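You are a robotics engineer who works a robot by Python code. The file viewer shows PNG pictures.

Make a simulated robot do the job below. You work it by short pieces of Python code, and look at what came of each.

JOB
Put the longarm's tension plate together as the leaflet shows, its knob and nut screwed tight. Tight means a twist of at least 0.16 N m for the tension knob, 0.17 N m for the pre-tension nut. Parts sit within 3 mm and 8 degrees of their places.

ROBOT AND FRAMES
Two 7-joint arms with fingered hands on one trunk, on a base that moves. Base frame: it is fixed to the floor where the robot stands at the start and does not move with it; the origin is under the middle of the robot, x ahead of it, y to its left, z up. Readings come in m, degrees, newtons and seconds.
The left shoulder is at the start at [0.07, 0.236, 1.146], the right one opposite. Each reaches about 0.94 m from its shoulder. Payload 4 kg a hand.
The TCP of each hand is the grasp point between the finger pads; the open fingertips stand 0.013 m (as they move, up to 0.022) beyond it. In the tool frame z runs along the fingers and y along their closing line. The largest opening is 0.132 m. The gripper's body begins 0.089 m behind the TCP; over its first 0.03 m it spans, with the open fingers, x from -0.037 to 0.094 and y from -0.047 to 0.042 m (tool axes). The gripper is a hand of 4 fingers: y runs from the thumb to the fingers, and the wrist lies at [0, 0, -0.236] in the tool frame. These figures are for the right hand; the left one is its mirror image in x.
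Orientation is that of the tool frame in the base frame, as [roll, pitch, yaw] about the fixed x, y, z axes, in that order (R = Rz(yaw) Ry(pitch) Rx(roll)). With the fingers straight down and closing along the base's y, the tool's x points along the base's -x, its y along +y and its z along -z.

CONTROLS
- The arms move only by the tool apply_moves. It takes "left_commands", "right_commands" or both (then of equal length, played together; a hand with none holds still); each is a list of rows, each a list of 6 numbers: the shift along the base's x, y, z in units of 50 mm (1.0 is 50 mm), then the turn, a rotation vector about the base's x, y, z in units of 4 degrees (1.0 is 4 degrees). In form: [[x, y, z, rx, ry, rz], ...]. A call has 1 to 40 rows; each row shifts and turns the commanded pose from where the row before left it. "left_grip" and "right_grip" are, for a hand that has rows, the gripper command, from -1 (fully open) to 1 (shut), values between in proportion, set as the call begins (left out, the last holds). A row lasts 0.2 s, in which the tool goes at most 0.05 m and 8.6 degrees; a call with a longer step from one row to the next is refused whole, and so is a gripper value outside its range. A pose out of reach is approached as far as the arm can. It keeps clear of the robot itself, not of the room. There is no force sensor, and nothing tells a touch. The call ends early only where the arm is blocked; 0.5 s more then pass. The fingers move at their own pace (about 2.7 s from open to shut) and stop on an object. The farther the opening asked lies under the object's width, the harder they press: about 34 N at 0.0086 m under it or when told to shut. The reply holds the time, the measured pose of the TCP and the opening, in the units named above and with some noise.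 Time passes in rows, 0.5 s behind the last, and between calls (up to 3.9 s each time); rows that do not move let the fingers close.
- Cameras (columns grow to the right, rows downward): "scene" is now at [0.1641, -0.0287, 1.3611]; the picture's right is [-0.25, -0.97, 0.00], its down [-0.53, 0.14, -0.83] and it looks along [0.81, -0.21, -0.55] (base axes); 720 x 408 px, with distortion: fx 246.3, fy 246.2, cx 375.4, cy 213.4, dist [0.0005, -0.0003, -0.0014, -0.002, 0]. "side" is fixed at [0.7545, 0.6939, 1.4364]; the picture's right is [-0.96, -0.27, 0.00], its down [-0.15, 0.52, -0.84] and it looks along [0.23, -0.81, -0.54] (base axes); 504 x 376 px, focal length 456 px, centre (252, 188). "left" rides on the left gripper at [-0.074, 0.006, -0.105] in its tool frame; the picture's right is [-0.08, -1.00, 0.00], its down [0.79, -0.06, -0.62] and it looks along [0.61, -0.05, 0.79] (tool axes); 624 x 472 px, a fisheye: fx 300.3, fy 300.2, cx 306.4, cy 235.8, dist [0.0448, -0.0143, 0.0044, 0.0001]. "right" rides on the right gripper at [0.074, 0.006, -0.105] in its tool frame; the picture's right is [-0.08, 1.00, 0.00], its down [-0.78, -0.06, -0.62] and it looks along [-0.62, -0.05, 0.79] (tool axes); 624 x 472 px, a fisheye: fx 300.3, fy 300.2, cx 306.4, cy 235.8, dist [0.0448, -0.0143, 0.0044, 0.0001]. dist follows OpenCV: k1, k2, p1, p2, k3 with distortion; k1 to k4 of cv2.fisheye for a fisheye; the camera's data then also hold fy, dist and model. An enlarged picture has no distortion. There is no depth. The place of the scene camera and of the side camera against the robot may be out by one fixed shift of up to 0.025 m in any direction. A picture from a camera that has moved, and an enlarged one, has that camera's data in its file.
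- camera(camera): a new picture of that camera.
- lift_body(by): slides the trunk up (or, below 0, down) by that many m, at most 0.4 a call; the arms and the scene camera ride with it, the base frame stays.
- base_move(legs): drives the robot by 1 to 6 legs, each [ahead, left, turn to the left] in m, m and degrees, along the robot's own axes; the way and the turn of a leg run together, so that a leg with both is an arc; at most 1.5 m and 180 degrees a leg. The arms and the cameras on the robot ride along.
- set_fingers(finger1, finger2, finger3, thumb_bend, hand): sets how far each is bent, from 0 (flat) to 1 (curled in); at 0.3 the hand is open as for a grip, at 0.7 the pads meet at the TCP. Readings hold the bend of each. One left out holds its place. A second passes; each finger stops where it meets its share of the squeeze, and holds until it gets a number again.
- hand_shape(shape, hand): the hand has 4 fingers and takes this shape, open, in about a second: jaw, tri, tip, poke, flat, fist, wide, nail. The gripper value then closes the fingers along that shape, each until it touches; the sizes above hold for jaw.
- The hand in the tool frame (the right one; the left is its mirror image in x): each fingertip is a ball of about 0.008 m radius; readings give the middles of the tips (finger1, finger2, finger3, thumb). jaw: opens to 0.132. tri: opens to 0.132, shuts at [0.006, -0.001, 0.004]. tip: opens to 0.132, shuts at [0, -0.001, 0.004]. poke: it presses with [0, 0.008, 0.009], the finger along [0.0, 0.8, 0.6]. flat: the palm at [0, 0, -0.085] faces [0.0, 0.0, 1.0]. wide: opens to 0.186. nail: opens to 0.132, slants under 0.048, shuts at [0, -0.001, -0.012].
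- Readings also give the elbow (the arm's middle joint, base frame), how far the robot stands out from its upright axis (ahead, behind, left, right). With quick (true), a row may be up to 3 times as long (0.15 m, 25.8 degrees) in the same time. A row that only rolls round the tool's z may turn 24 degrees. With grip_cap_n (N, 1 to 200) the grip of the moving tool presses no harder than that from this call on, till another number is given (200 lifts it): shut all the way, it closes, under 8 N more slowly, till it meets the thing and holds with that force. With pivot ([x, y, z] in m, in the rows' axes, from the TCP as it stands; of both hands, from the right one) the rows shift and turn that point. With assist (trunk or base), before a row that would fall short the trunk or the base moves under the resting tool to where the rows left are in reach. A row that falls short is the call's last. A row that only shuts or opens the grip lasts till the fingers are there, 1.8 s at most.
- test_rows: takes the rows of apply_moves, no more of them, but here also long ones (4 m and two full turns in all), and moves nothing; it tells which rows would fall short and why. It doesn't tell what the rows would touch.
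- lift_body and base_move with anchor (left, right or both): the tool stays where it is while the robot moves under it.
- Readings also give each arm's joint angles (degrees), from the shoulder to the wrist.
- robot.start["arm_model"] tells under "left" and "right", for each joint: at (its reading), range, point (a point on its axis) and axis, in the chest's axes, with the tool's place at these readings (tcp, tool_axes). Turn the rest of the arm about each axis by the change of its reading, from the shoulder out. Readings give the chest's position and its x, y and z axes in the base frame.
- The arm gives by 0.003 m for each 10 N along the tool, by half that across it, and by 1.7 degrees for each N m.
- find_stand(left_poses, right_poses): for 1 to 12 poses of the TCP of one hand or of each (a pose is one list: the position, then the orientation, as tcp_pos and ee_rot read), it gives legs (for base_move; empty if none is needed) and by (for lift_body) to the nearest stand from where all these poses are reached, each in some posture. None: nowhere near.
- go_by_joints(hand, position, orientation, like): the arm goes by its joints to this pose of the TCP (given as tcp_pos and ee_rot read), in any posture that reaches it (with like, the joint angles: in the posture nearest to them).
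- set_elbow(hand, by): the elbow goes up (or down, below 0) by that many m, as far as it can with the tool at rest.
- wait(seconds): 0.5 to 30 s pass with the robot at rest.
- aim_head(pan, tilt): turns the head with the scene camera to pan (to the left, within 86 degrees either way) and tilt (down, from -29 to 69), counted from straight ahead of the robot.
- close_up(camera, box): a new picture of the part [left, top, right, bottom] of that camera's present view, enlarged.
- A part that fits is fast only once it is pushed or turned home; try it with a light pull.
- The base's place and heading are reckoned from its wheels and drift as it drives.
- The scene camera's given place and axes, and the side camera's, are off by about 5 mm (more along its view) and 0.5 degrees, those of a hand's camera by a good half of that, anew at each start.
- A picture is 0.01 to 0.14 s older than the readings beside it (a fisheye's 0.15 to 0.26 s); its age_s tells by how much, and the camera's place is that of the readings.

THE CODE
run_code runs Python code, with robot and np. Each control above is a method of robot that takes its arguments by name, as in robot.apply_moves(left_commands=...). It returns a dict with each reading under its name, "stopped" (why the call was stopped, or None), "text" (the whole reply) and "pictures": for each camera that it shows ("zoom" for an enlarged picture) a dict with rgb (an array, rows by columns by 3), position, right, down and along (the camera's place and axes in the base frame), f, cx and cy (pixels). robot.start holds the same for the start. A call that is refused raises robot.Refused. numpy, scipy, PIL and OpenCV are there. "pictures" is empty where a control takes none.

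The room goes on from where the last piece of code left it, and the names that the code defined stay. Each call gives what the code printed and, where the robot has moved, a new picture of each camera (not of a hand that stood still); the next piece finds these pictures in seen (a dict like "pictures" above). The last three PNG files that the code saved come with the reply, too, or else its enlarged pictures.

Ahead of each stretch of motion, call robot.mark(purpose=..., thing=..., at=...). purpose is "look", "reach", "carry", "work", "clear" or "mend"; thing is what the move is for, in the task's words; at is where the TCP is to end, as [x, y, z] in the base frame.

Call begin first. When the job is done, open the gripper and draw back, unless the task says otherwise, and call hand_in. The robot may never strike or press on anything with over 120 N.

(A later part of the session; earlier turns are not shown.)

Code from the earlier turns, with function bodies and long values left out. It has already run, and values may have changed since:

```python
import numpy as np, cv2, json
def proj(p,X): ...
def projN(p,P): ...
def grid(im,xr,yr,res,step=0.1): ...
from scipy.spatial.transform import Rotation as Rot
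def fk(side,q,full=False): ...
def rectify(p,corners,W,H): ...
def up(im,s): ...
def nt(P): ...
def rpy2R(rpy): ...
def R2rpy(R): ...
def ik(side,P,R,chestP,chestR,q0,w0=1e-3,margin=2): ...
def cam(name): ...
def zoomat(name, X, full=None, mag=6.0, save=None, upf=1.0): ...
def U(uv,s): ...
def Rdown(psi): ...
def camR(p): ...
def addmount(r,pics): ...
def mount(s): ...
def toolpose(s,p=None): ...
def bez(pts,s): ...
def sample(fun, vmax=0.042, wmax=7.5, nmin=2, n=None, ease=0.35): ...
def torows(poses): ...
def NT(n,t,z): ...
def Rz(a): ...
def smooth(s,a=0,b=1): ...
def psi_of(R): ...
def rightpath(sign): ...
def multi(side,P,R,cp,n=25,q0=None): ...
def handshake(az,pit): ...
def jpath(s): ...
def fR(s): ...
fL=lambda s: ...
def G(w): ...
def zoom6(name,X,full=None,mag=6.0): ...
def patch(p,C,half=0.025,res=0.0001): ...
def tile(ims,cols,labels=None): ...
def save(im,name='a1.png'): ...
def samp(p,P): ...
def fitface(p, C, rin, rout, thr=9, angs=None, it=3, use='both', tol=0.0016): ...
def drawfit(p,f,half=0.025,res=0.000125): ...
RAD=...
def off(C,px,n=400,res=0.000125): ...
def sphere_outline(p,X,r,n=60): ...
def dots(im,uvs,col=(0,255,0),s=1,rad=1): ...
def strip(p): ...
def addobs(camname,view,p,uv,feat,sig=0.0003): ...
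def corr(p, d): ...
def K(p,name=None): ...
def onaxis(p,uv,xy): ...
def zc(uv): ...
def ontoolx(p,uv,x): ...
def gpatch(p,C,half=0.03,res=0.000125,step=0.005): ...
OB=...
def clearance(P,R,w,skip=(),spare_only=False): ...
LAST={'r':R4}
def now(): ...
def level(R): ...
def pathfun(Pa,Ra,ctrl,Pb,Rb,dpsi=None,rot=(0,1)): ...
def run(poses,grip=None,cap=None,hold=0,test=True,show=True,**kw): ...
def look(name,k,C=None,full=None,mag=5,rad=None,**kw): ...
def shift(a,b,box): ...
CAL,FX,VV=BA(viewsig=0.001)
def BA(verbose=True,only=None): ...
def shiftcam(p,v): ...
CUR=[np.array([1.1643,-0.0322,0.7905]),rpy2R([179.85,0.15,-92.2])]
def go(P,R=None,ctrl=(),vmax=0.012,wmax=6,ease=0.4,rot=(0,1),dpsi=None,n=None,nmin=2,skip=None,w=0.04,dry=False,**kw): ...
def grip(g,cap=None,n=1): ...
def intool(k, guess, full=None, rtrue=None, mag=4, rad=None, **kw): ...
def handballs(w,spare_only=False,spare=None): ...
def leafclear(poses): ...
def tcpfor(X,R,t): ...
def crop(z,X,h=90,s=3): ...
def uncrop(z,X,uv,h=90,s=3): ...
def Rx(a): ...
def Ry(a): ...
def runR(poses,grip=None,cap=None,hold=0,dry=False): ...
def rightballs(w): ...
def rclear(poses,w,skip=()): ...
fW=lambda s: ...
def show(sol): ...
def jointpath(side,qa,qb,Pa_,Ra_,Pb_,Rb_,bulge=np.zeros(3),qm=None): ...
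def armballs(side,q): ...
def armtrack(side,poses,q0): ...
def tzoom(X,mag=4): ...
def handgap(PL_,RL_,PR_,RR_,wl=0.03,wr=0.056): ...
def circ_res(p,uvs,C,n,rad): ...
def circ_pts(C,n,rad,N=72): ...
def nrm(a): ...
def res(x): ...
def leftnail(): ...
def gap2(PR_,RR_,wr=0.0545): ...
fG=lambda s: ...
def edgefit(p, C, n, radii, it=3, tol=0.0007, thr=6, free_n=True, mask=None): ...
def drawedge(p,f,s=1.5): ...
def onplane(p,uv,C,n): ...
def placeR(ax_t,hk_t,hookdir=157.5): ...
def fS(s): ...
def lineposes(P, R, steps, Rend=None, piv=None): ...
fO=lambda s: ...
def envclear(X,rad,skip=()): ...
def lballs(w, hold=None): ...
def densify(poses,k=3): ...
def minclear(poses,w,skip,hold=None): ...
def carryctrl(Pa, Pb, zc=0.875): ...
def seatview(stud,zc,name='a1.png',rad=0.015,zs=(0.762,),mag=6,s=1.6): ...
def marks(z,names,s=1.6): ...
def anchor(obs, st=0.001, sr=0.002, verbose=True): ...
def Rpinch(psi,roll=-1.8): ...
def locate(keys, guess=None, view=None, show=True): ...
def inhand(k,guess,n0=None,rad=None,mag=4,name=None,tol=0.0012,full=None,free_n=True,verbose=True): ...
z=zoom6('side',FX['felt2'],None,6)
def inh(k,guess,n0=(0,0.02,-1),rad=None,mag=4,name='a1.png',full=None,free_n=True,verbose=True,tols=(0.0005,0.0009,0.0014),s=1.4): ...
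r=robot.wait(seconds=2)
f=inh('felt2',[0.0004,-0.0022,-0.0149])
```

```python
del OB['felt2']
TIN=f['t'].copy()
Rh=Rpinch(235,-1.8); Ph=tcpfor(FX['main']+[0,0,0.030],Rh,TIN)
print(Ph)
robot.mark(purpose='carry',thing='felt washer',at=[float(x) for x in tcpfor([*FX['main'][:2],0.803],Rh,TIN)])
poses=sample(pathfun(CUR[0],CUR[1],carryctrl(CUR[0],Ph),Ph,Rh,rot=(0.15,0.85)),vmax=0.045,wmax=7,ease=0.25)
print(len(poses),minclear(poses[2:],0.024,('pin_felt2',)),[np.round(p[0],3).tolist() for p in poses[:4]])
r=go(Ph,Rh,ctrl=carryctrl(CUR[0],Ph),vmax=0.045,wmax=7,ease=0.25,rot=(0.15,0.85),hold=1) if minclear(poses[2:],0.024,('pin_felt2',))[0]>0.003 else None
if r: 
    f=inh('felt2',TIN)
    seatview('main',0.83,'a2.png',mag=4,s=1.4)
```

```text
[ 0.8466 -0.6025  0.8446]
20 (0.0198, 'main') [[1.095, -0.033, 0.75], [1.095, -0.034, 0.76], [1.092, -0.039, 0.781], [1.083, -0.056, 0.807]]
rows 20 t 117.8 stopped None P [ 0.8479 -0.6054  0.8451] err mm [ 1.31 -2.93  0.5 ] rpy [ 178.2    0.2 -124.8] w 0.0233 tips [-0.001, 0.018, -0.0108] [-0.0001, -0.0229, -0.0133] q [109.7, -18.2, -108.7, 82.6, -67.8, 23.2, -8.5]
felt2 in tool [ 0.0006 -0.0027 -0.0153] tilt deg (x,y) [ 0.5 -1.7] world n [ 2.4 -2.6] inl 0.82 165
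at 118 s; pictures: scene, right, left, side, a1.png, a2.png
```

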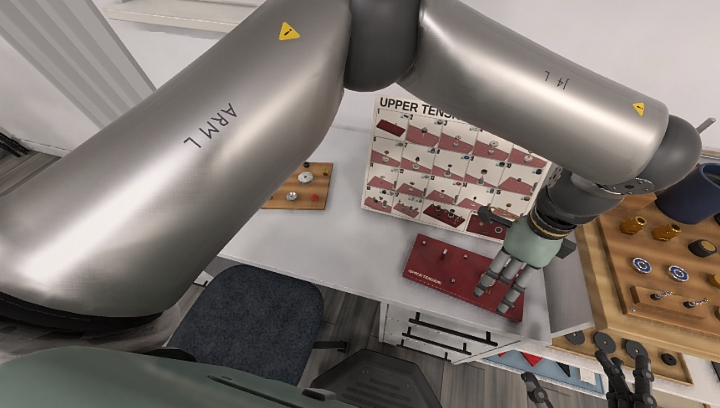

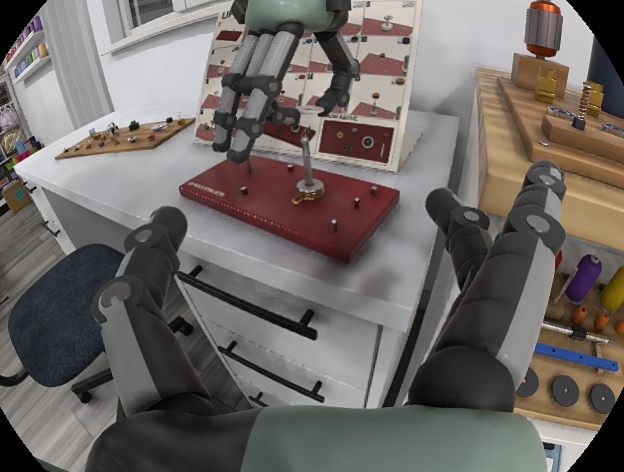

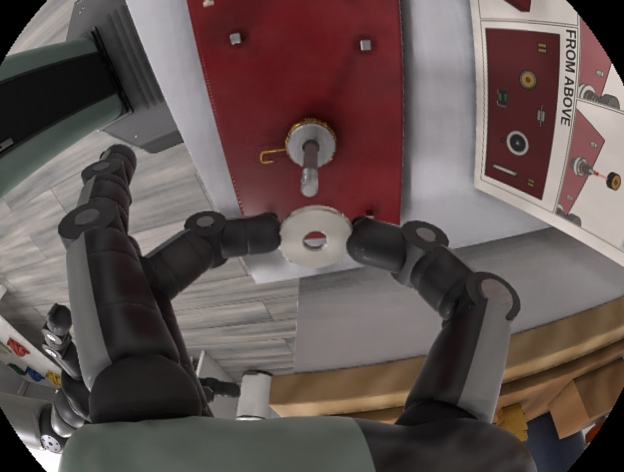

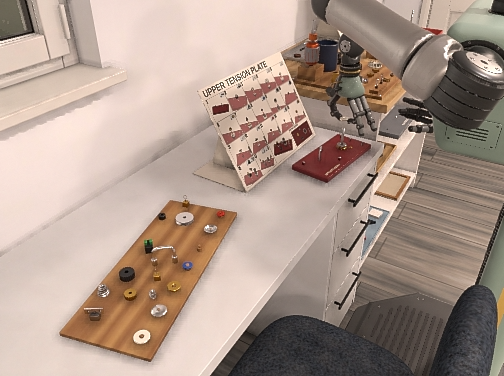

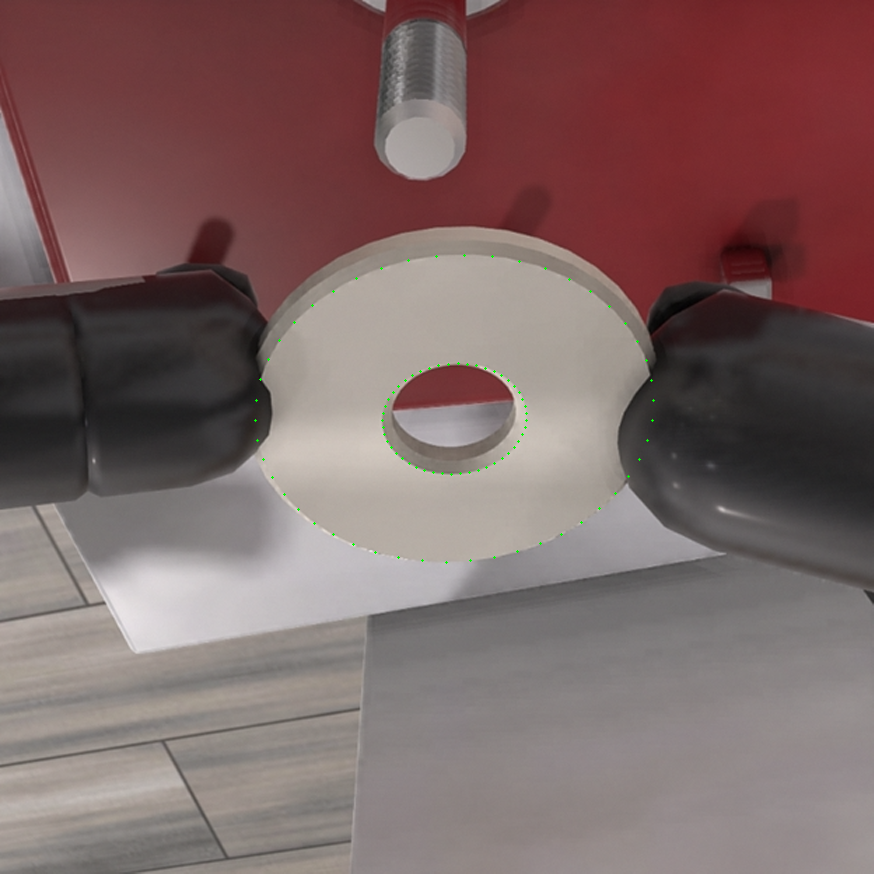

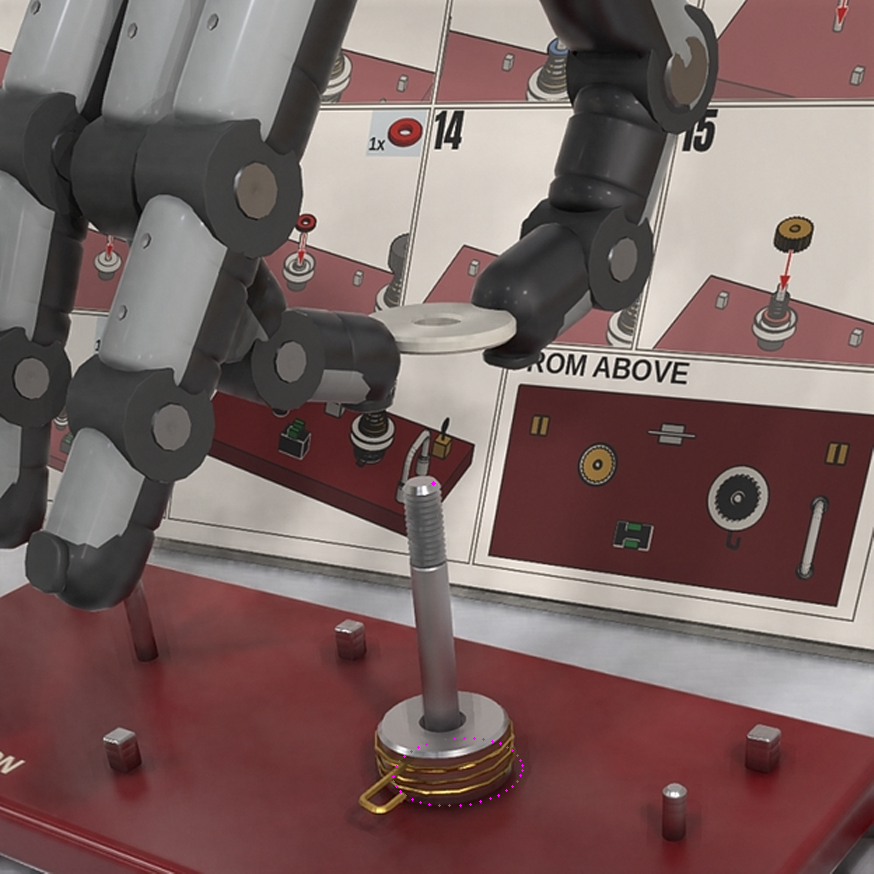

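```python
RSTUD={'main':0.003,'pre':0.0022}
def topfit(camname,key,full,r0,guess=None,mag=6,tol=0.0012):
    # centre of a small flat round top, as a pixel
    X=FX[key] if guess is None else guess
    z=zoom6(camname,X,full,mag); kz=K(z)
    im=patch(kz,X,0.010,0.00005).astype(np.float32); n=im.shape[0]; c=(n-1)/2
    g=cv2.GaussianBlur(im,(0,0),2); gx=cv2.Sobel(g,cv2.CV_32F,1,0); gy=cv2.Sobel(g,cv2.CV_32F,0,1)
    mg=np.sqrt(np.sqrt((gx**2+gy**2).sum(2))); best=None
    for rr in np.arange(r0-0.0004,r0+0.00041,0.00005):
        R_=rr/0.00005; k=int(R_)+4; yy,xx=np.mgrid[-k:k+1,-k:k+1]; ker=np.exp(-(np.hypot(xx,yy)-R_)**2/2).astype(np.float32); ker/=ker.sum()
        s=cv2.filter2D(mg,-1,ker); m=int(0.005/0.00005); sub=s[int(c)-m:int(c)+m,int(c)-m:int(c)+m]; i,j=np.unravel_index(sub.argmax(),sub.shape)
        if best is None or sub.max()>best[0]: best=(sub.max(),rr,i+int(c)-m,j+int(c)-m)
    _,rr,i,j=best; C=np.array([X[0]-(i-c)*0.00005,X[1]-(j-c)*0.00005,X[2]])
    vis=im.astype(np.uint8).copy()
    for a in np.radians(np.arange(0,360,15)): cv2.circle(vis,(int(round(j+rr/0.00005*np.cos(a))),int(round(i+rr/0.00005*np.sin(a)))),1,(0,255,0),-1)
    return dict(C=C,r=rr,uv=proj(kz,C),kz=kz,vis=vis)
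full=f['full']
ts=topfit('left','main',full,0.003); print(ts['C'],ts['r'],ts['C']-FX['main'])
ims=[ts['vis']]
for k in ('pegF','pegB'):
    z=zoom6('left',FX[k],full,6); ims.append(gpatch(K(z),FX[k],0.01,0.00005,0.002))
z=zoom6('left',FX['checkseat'],full,5); ims.append(gpatch(K(z),FX['checkseat'],0.02,0.0001,0.005))
save(tile(ims,4),'a1.png')
print('felt',f['C'],'minus stud',f['C']-ts['C'])
zr=zoom6('right',FX['main']+[0,0,0.012],None,6); save(up(zr['rgb'],1.6),'a2.png')
```

```text
[ 0.8499 -0.6019  0.8295] 0.003000000000000001 [0.0014 0.0024 0.    ]
felt [ 0.8502 -0.6078  0.8604] minus stud [ 0.0003 -0.0058  0.0309]
at 118 s; pictures: a1.png, a2.png
```

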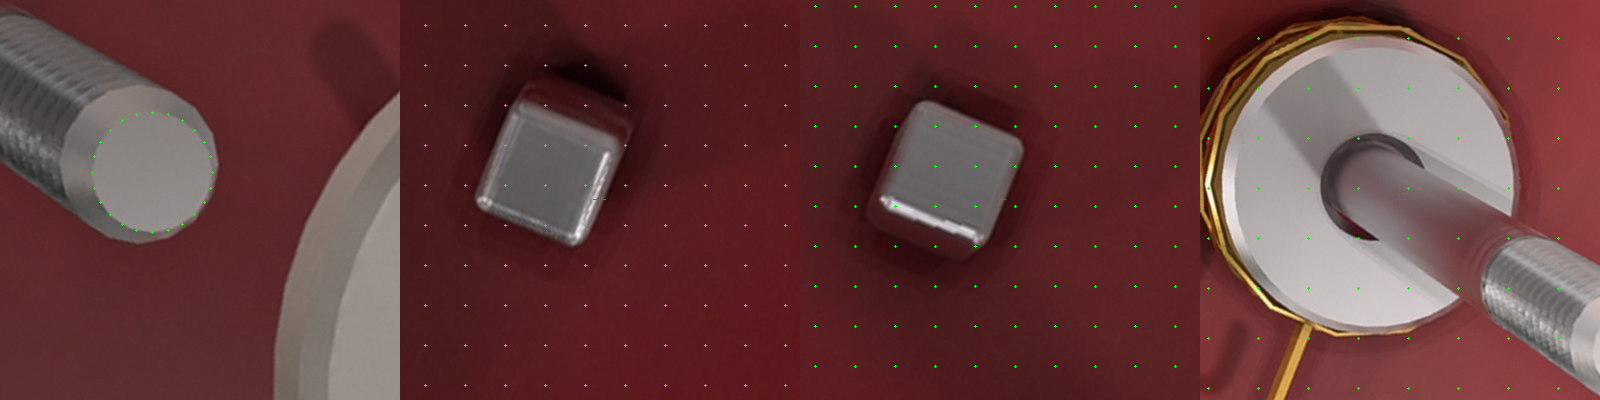

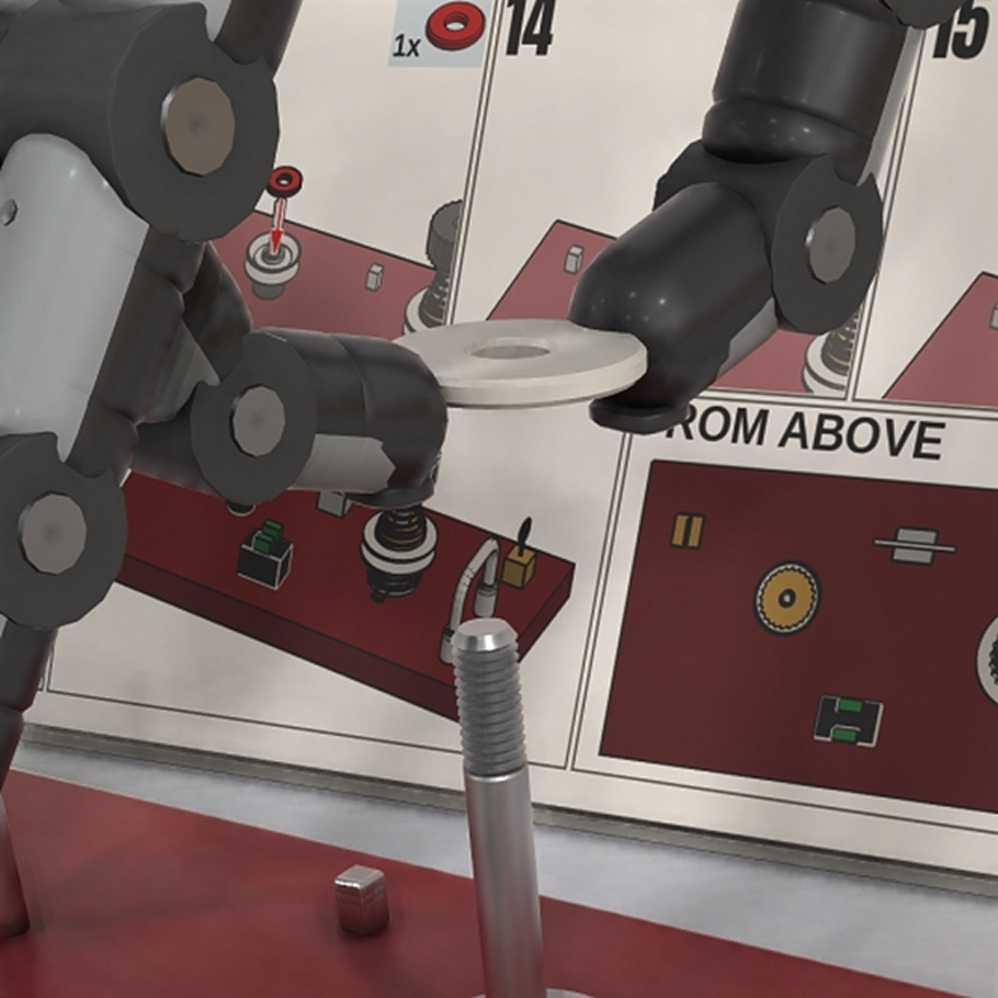

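```python
print(LAST['r']['left_tcp_pos'],LAST['r']['text'].split('robot x')[1][:200])
fs=cam('scene'); ims=[]
for k in ('pre','pegL','pegF','pegB'):
    z=zoom6('scene',FX[k],fs,6); ims.append(gpatch(K(z),FX[k],0.01,0.00005,0.002))
fr=cam('right')
for k in ('main','pegF','pegR','h2'):
    z=zoom6('right',FX[k],fr,6); kz=K(z); im=crop(z,FX[k],50,4); cv2.drawMarker(im,(200,200),(255,0,255),0,14); ims.append(im)
for k in ('blue','gold','red','wheel'):
    z=zoom6('scene',FX[k],fs,6); ims.append(gpatch(K(z),FX[k],0.025,0.000125,0.005))
save(tile(ims,4),'a1.png')
```

```text
[0.8488, -0.6071, 0.8453] , y, heading: [0.4937, -0.3354, -14.2]
stands out: [0.488, 0.316, 0.307, 0.449]
chest position: [0.493, -0.3381, 1.1458]
chest axes: [[0.9686, -0.2484, -0.0012], [0.2484, 0.9686, 0.0014], [0.0008, -0.
at 118 s; pictures: a1.png
```

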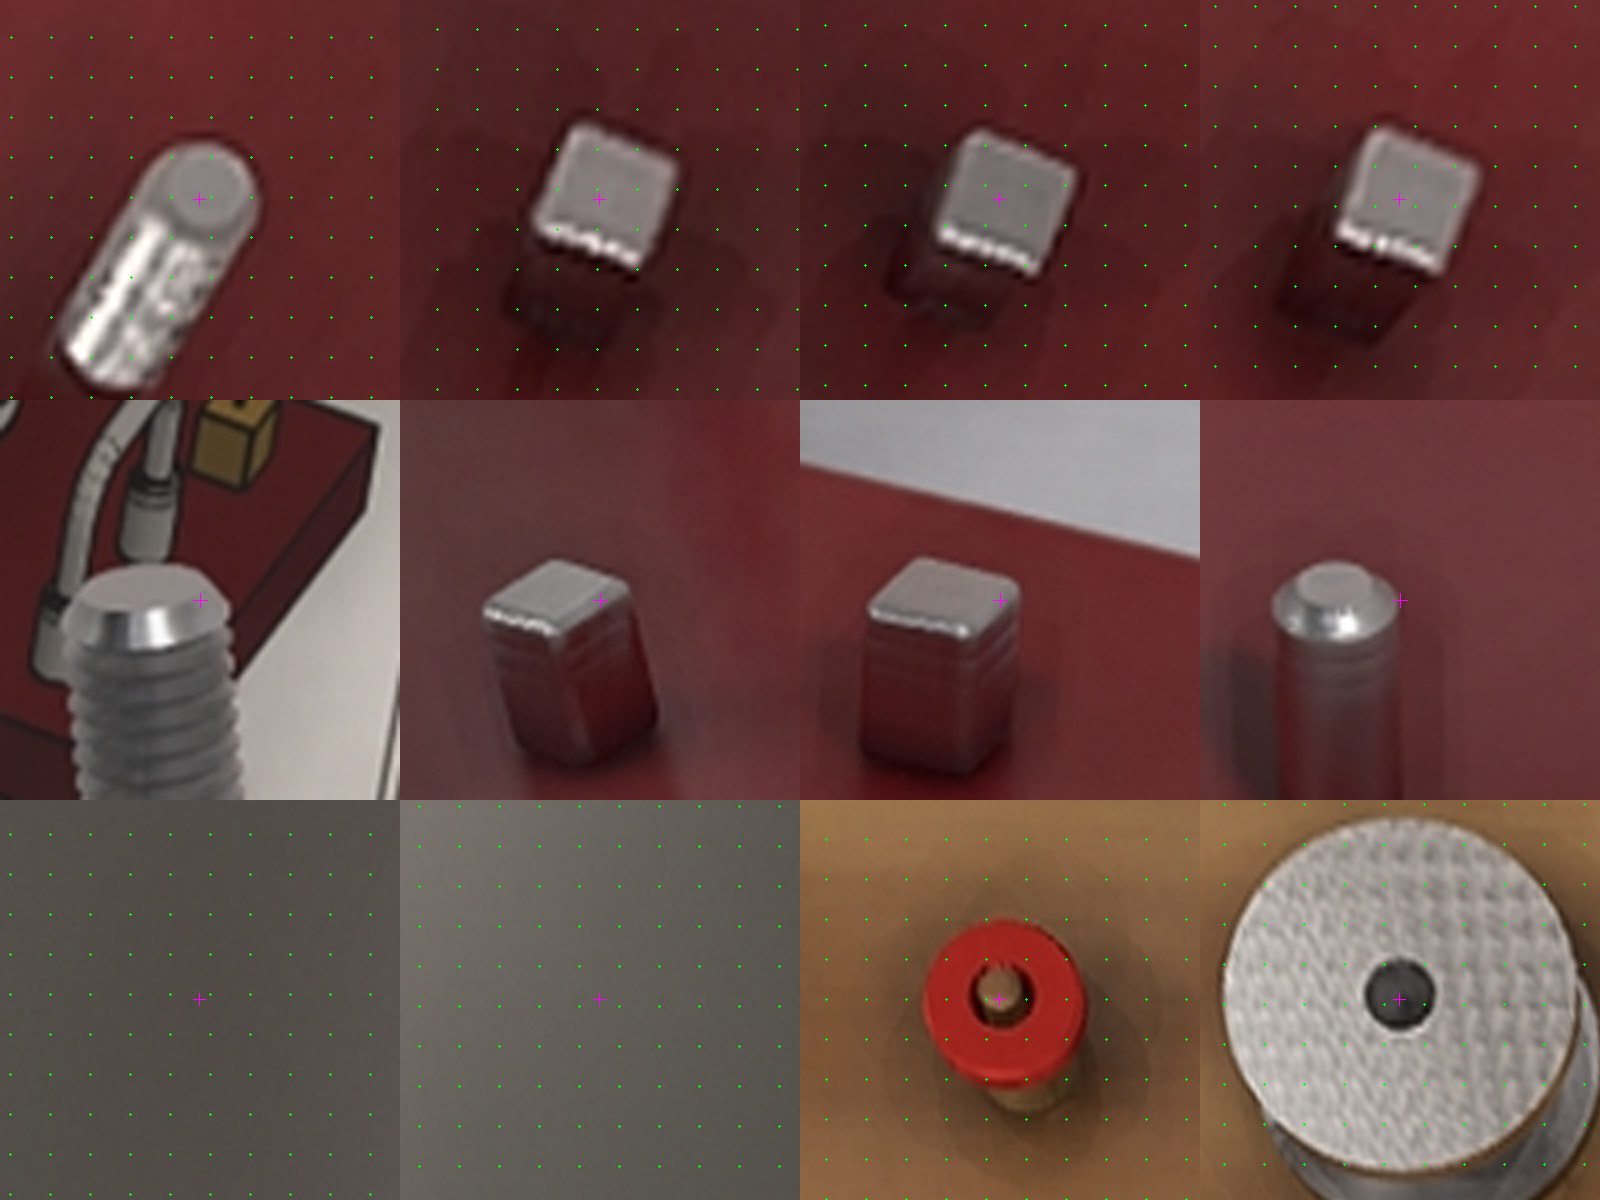

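```python
def levelR(n_world,R):
    n=np.array(n_world,float); n/=np.linalg.norm(n); ax=np.cross(n,[0,0,1.]); s=np.linalg.norm(ax)
    return (Rot.from_rotvec(ax/s*np.arcsin(s)).as_matrix() if s>1e-9 else np.eye(3))@R
def placepose(t,Ctrue,target,Rnew=None):
    Rn=CUR[1] if Rnew is None else Rnew
    off=np.array(Ctrue)-(CUR[0]+CUR[1]@t)
    return np.array(target,float)-off-Rn@t,Rn,off
Ctrue=f['C']-(ts['C']-FX['main']); TIN=f['t'].copy()
Rn=levelR(f['n'],CUR[1])
Pn,Rn,OFFP=placepose(TIN,Ctrue,FX['main']+[0,0,0.006],Rn); print(Pn,OFFP,R2rpy(Rn))
r=go(Pn,Rn,ctrl=[np.r_[Pn[:2],CUR[0][2]-0.004]],vmax=0.009,wmax=2,hold=1)
f=inh('felt2',TIN,n0=f['nt'])
zr=zoom6('right',FX['main']+[0,0,0.0],None,6); save(up(zr['rgb'],1.6),'a2.png')
```

```text
[ 0.847  -0.5973  0.8195] [-0.0001 -0.0053  0.0005] [-178.3368   -0.7166 -125.0217]
rows 6 t 119.1 stopped None P [ 0.8483 -0.5992  0.8204] err mm [ 1.34 -1.92  0.9 ] rpy [-178.33   -0.7  -124.87] w 0.0233 tips [-0.001, 0.018, -0.0108] [-0.0001, -0.0229, -0.0133] q [107.2, -16.1, -109.8, 87.6, -65.0, 15.8, -5.6]
felt2 in tool [ 0.0006 -0.0026 -0.0154] tilt deg (x,y) [ 0.4 -1.1] world n [-0.3  0.5] inl 0.75 162
at 119 s; pictures: scene, left, side, a1.png, a2.png
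```

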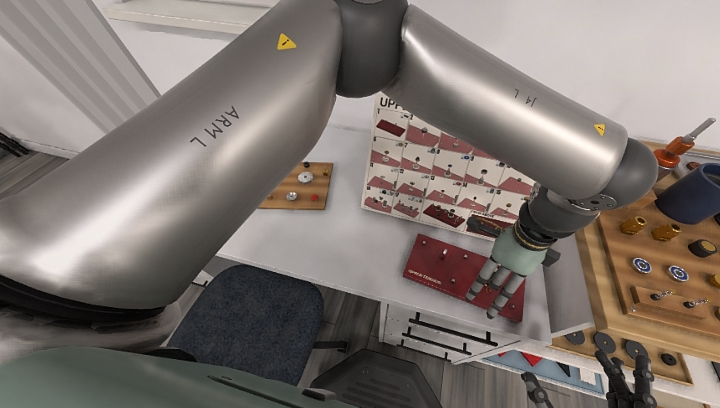

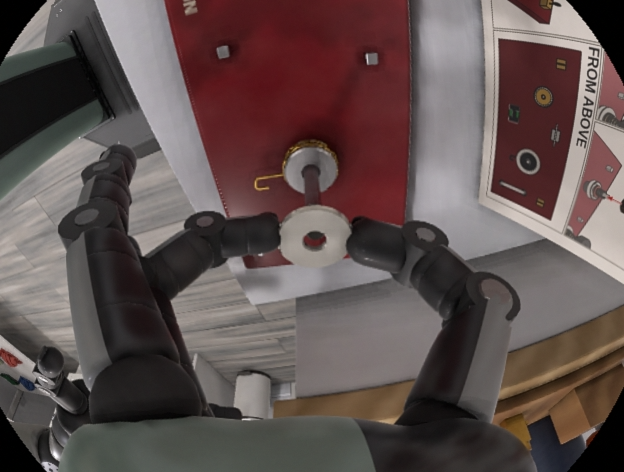

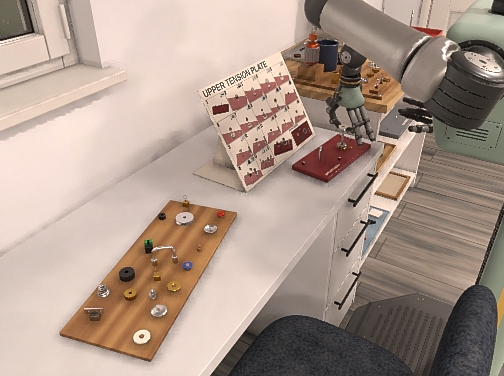

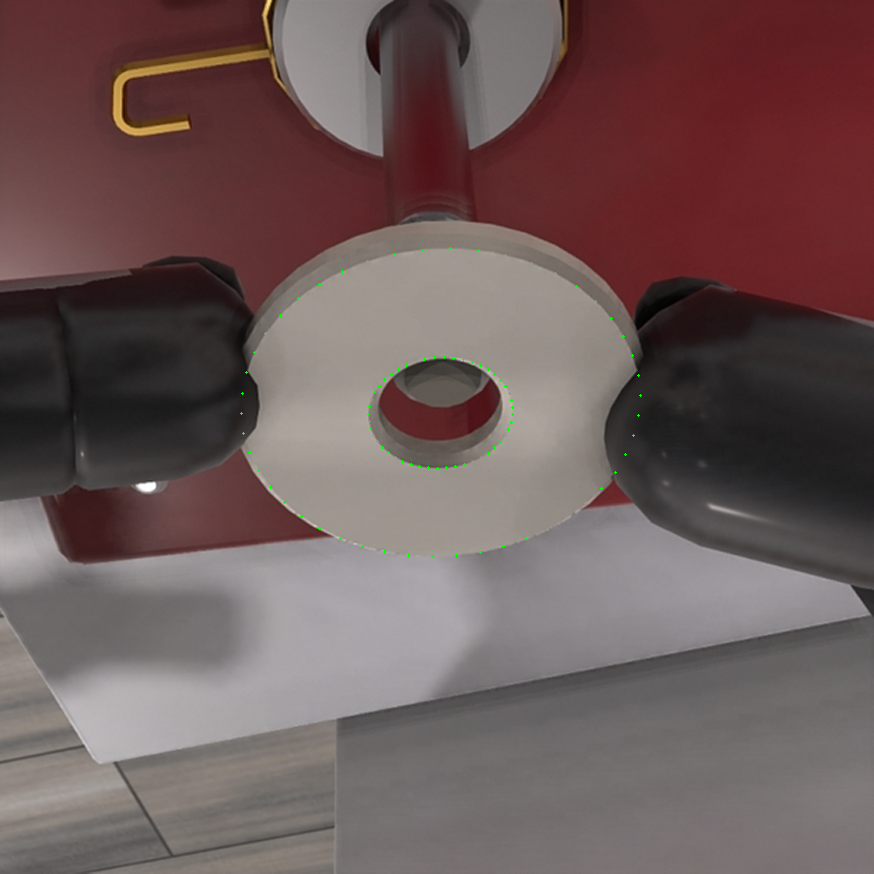

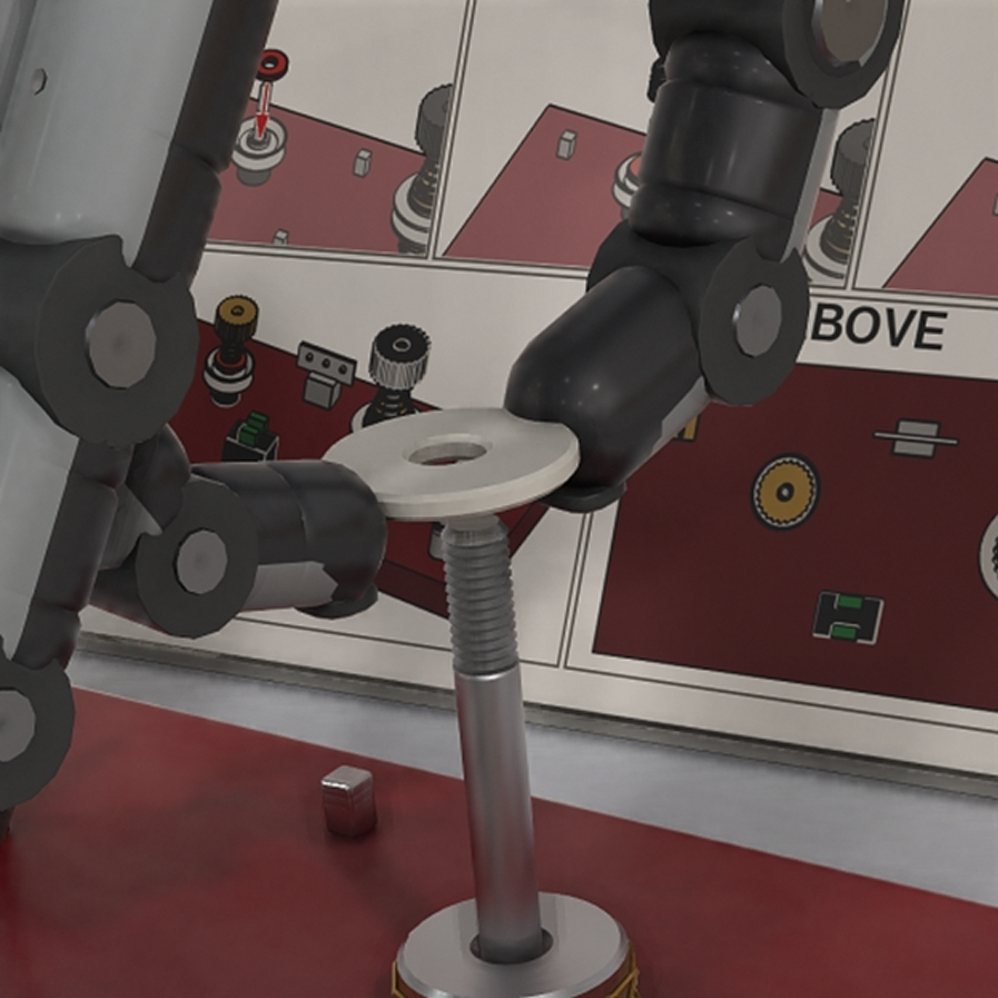

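```python
print(LAST['r']['left_tcp_pos'],LAST['r']['text'].split('chest position')[1][:200])
full=f['full']; ims=[]
for k in ('pegF','pegB'):
    z=zoom6('left',FX[k],full,6); ims.append(gpatch(K(z),FX[k],0.01,0.00005,0.002))
z=zoom6('left',FX['checkseat'],full,5); ims.append(gpatch(K(z),FX['checkseat'],0.02,0.0001,0.005))
ims.append(gpatch(f['kz'],FX['main'],0.01,0.00005,0.002))
fr=cam('right')
for k in ('main','pegF','pegR','h2'):
    z=zoom6('right',FX[k],fr,6); kz=K(z); im=crop(z,FX[k],50,4); cv2.drawMarker(im,(200,200),(255,0,255),0,14); ims.append(im)
save(tile(ims,4),'a1.png')
print(f['C'],fr['position'],fr['age_s'] if 'age_s' in fr else None)
```

```text
[0.8479, -0.6001, 0.8202] : [0.4931, -0.3382, 1.1458]
chest axes: [[0.9686, -0.2484, -0.0012], [0.2484, 0.9686, 0.0015], [0.0008, -0.0017, 1.0]]
head pan, tilt: [14.9, 53.9]
[ 0.8498 -0.6008  0.8359] [ 0.5666 -0.6768  0.9353] 0.185
at 119 s; pictures: a1.png
```

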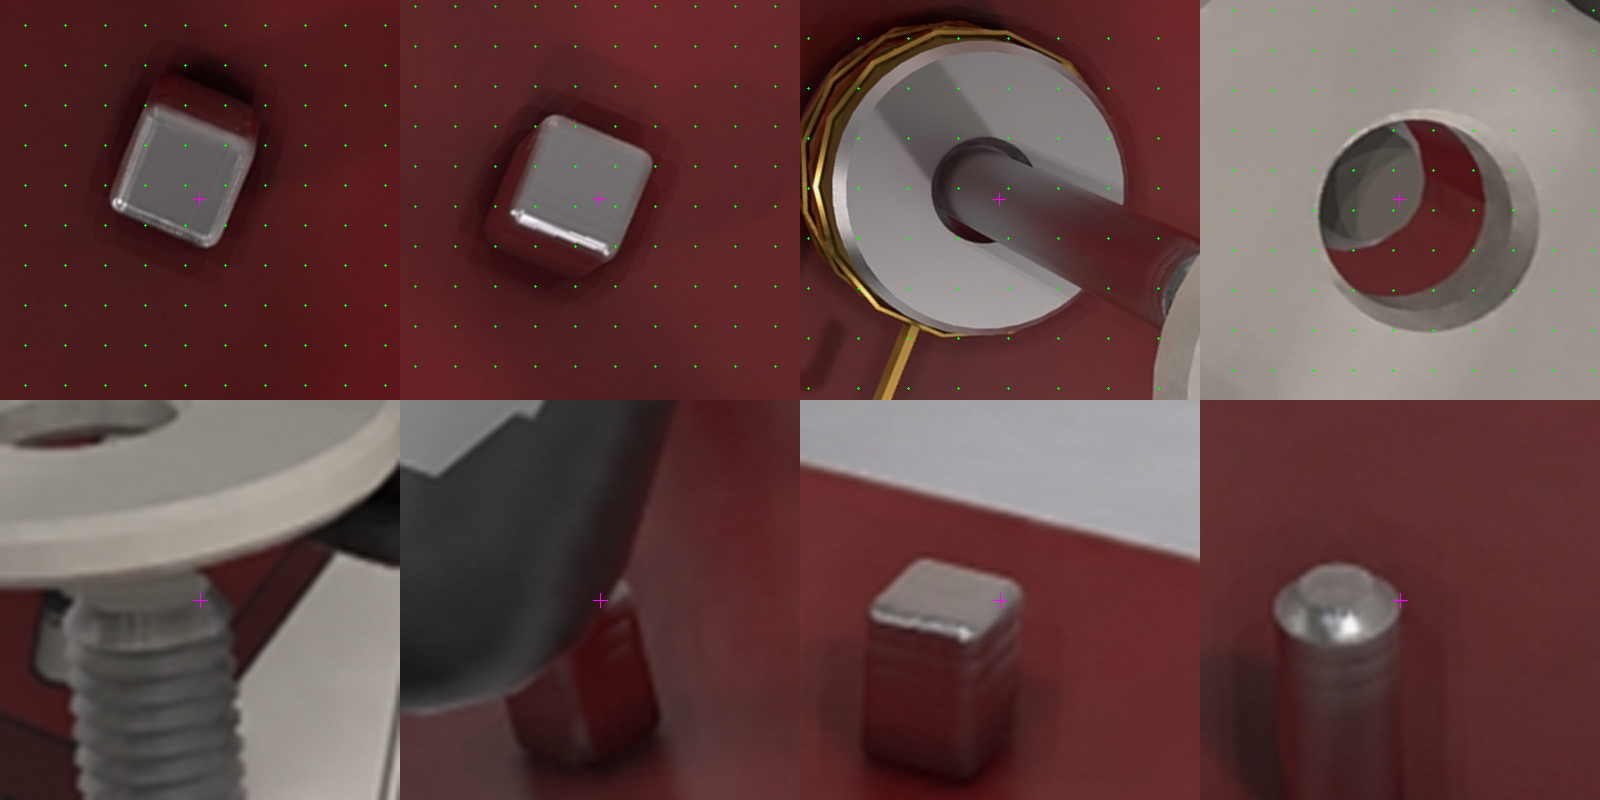

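```python
Pn=CUR[0]+np.array([-0.0005,-0.0026,-0.0042])
r=go(Pn,nmin=2,hold=1)
f=inh('felt2',TIN,n0=f['nt'])
zr=zoom6('right',FX['main']+[0,0,0.0],None,6); save(up(zr['rgb'],1.6),'a2.png')
print(r['left_tcp_pos'])
```

```text
rows 3 t 120.1 stopped None P [ 0.848  -0.6019  0.8159] err mm [ 1.56 -2.02  0.52] rpy [-178.27   -0.79 -124.85] w 0.0233 tips [-0.001, 0.018, -0.0108] [-0.0001, -0.0229, -0.0133] q [106.8, -16.4, -110.1, 87.2, -64.8, 15.5, -5.7]
felt2 in tool [ 0.0003 -0.0025 -0.0158] tilt deg (x,y) [-4.4 -1.7] world n [2.9 4.3] inl 0.76 161
[0.8469, -0.6019, 0.8164]
at 120 s; pictures: scene, left, side, a1.png, a2.png
```

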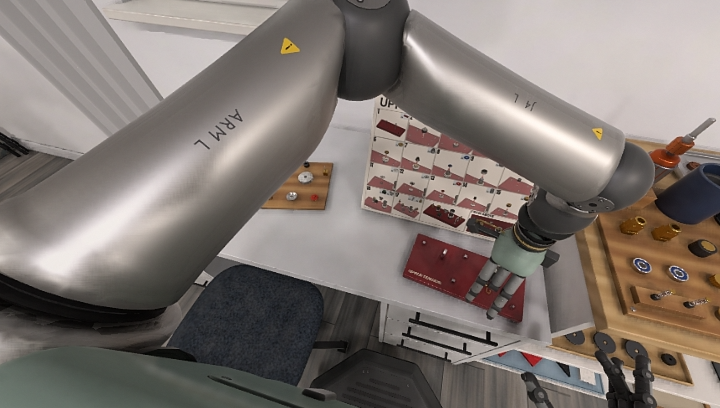

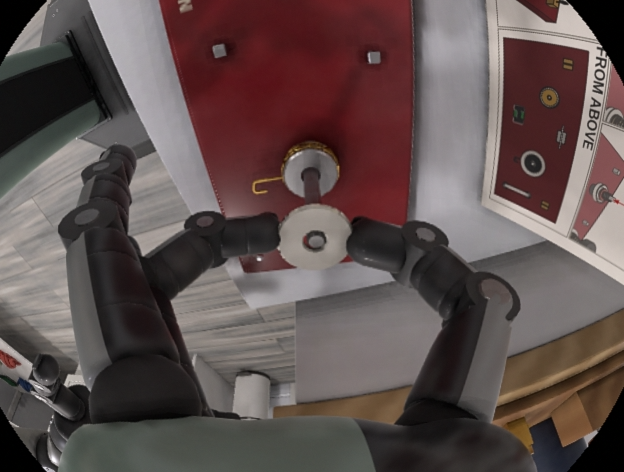

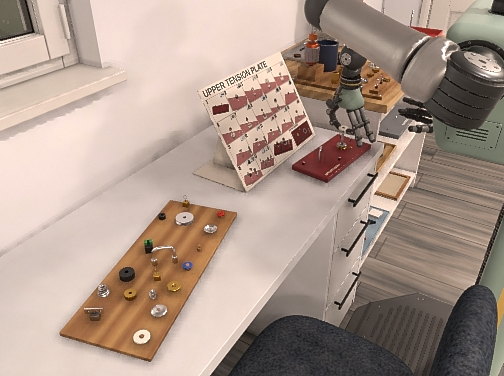

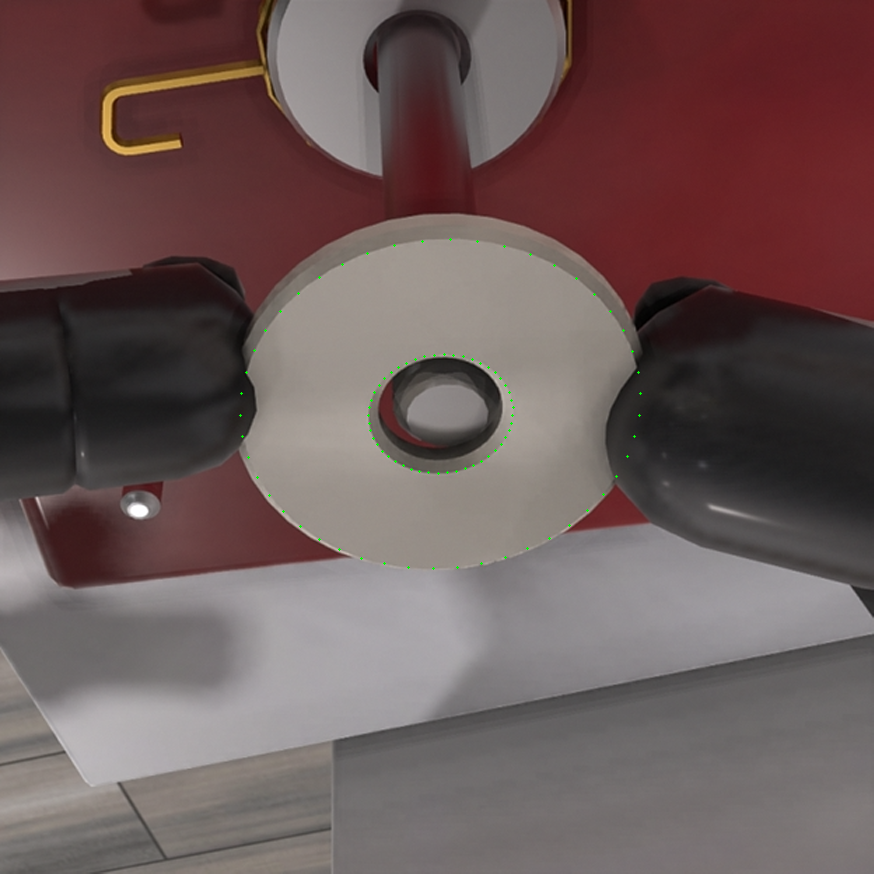

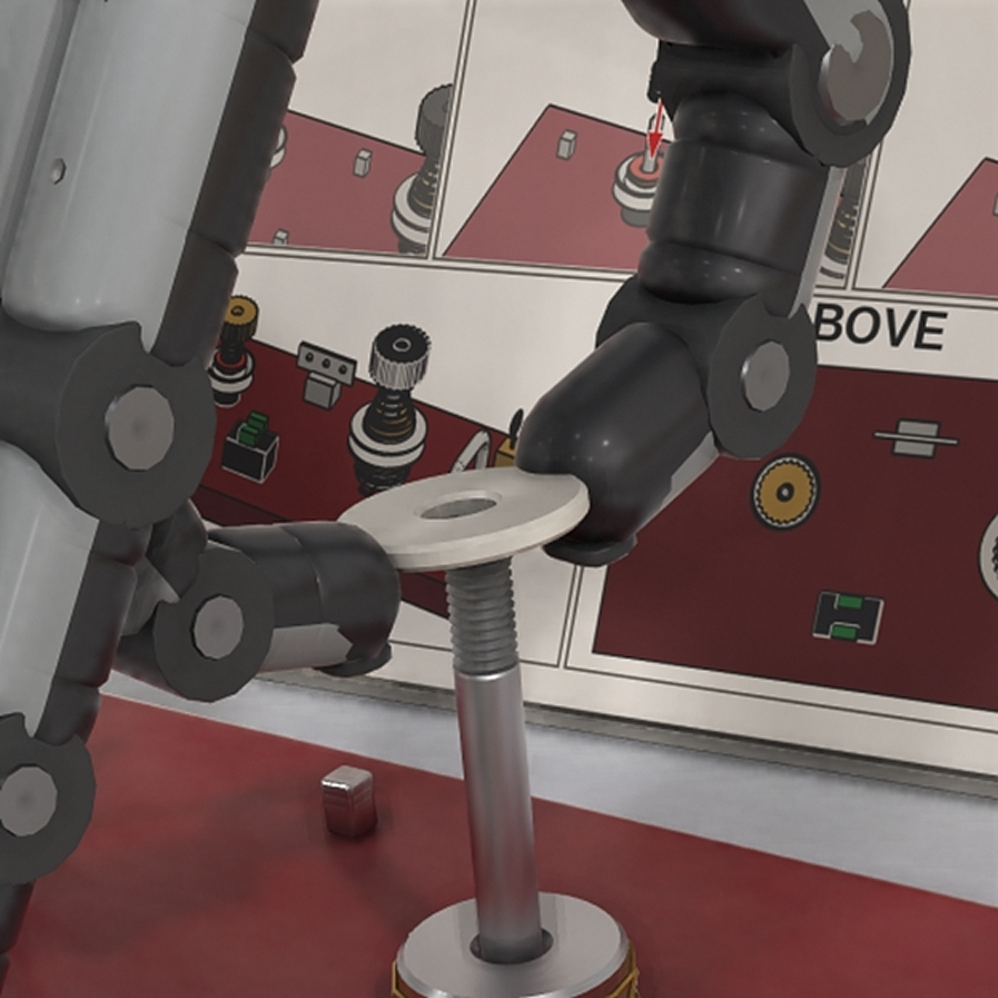

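```python
P0,R0=CUR; d=np.array([-0.0005,-0.0015,0])
poses=[(P0,R0),(P0+d,R0),(P0+d+[0,0,-0.0005],R0),(P0+d+[0,0,-0.002],R0),(P0+d+[0,0,-0.004],R0)]
r=run(poses,hold=1); CUR[0]=poses[-1][0]
f=inh('felt2',TIN,n0=f['nt'])
zr=zoom6('right',FX['main']+[0,0,0.0],None,6); save(up(zr['rgb'],1.6),'a2.png')
print(r['left_tcp_pos'])
```

```text
rows 5 t 121.2 stopped None P [ 0.848  -0.6025  0.8103] err mm [ 2.02 -1.05 -1.  ] rpy [-178.42   -0.64 -124.82] w 0.0233 tips [-0.001, 0.018, -0.0108] [-0.0001, -0.0229, -0.0133] q [106.2, -16.9, -110.5, 86.4, -64.6, 15.4, -5.9]
felt2 in tool [ 0.0006 -0.0025 -0.0155] tilt deg (x,y) [ 0.2 -1.4] world n [0.1 0.5] inl 0.77 164
[0.8471, -0.6036, 0.812]
at 121 s; pictures: scene, left, side, a1.png, a2.png
```

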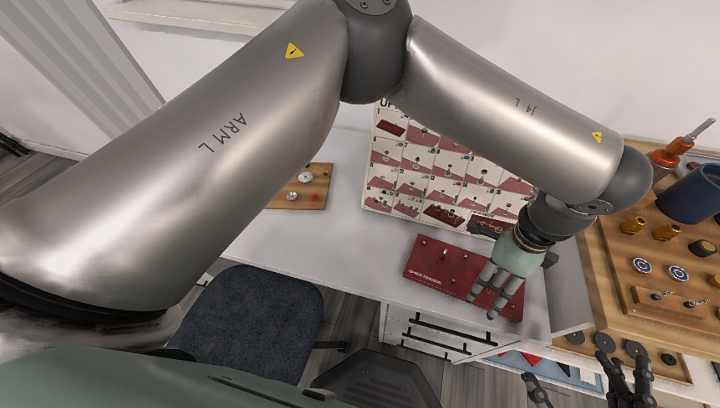

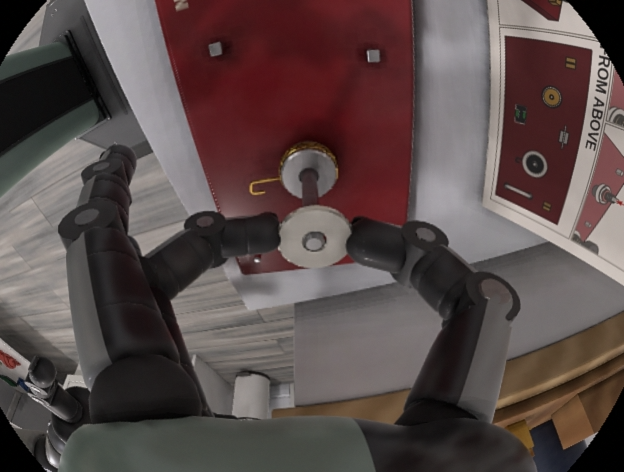

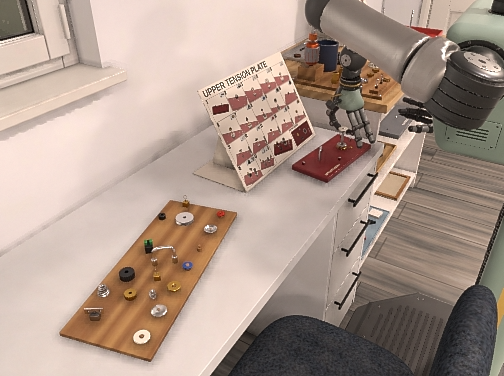

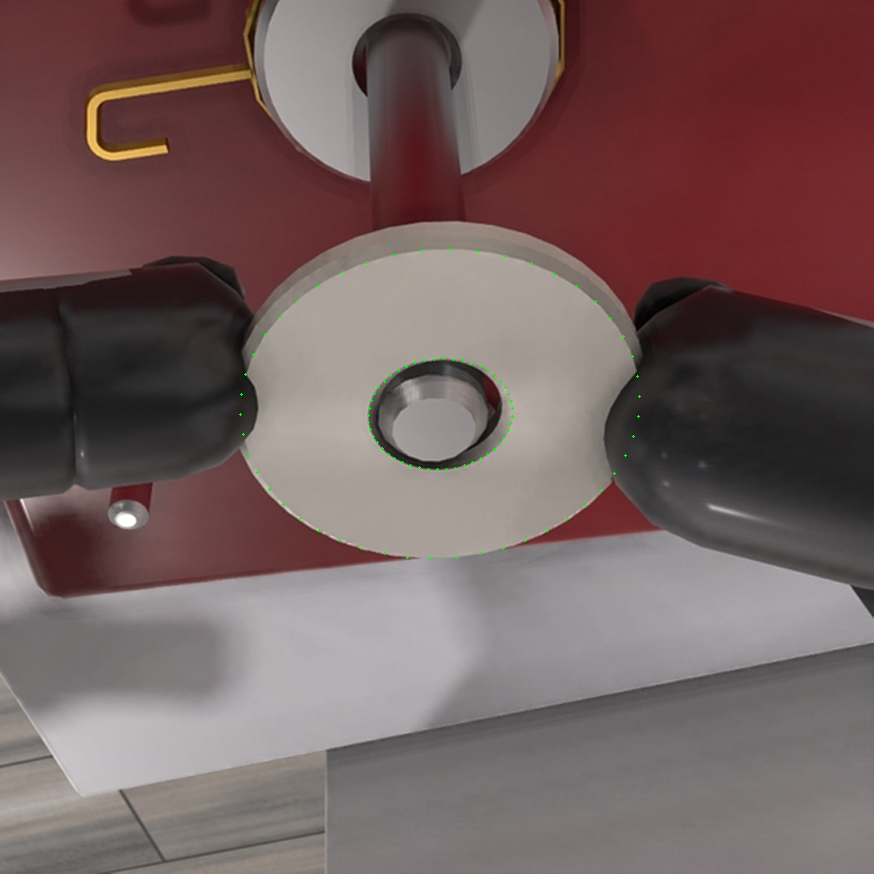

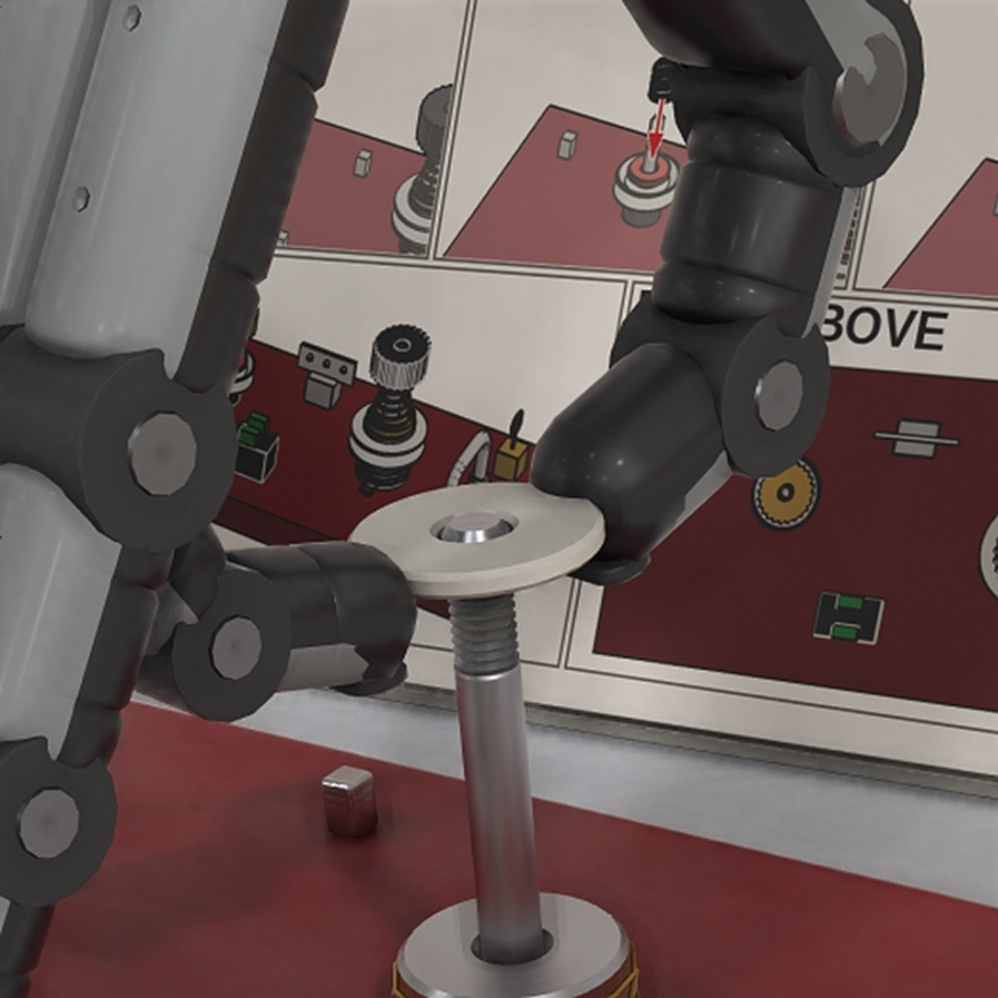

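```python
OFFP=FX['main']-(CUR[0]+CUR[1]@f['t']); OFFP[2]=0.0005; print(OFFP)
Pn=CUR[0]+[0,0,-0.024]
r=go(Pn,vmax=0.007,skip=('main',),w=0.024)
robot.mark(purpose='work',thing='felt washer',at=[float(x) for x in CUR[0]+[0,0,-0.012]])
r=grip(G(0.036))
k_=seatview('main',0.79,'a2.png',zs=(0.7782,))
```

```text
[ 0.0011 -0.0014  0.0005]
clear (0.0174, 'plate')
rows 6 t 122.8 stopped None P [ 0.848  -0.6023  0.7877] err mm [ 2.01 -0.82  0.35] rpy [-178.31   -0.74 -124.81] w 0.0233 tips [-0.001, 0.018, -0.0108] [-0.0001, -0.0229, -0.0133] q [103.7, -17.6, -112.6, 85.5, -63.2, 13.3, -6.2]
t 124.2 stopped None w 0.0361 tips [0.0001, 0.0261, -0.0113] [0.0002, -0.0285, -0.0126] [0.8471, -0.6024, 0.7877] [-178.3, -0.7, -124.8]
at 124 s; pictures: scene, left, side, a2.png
```

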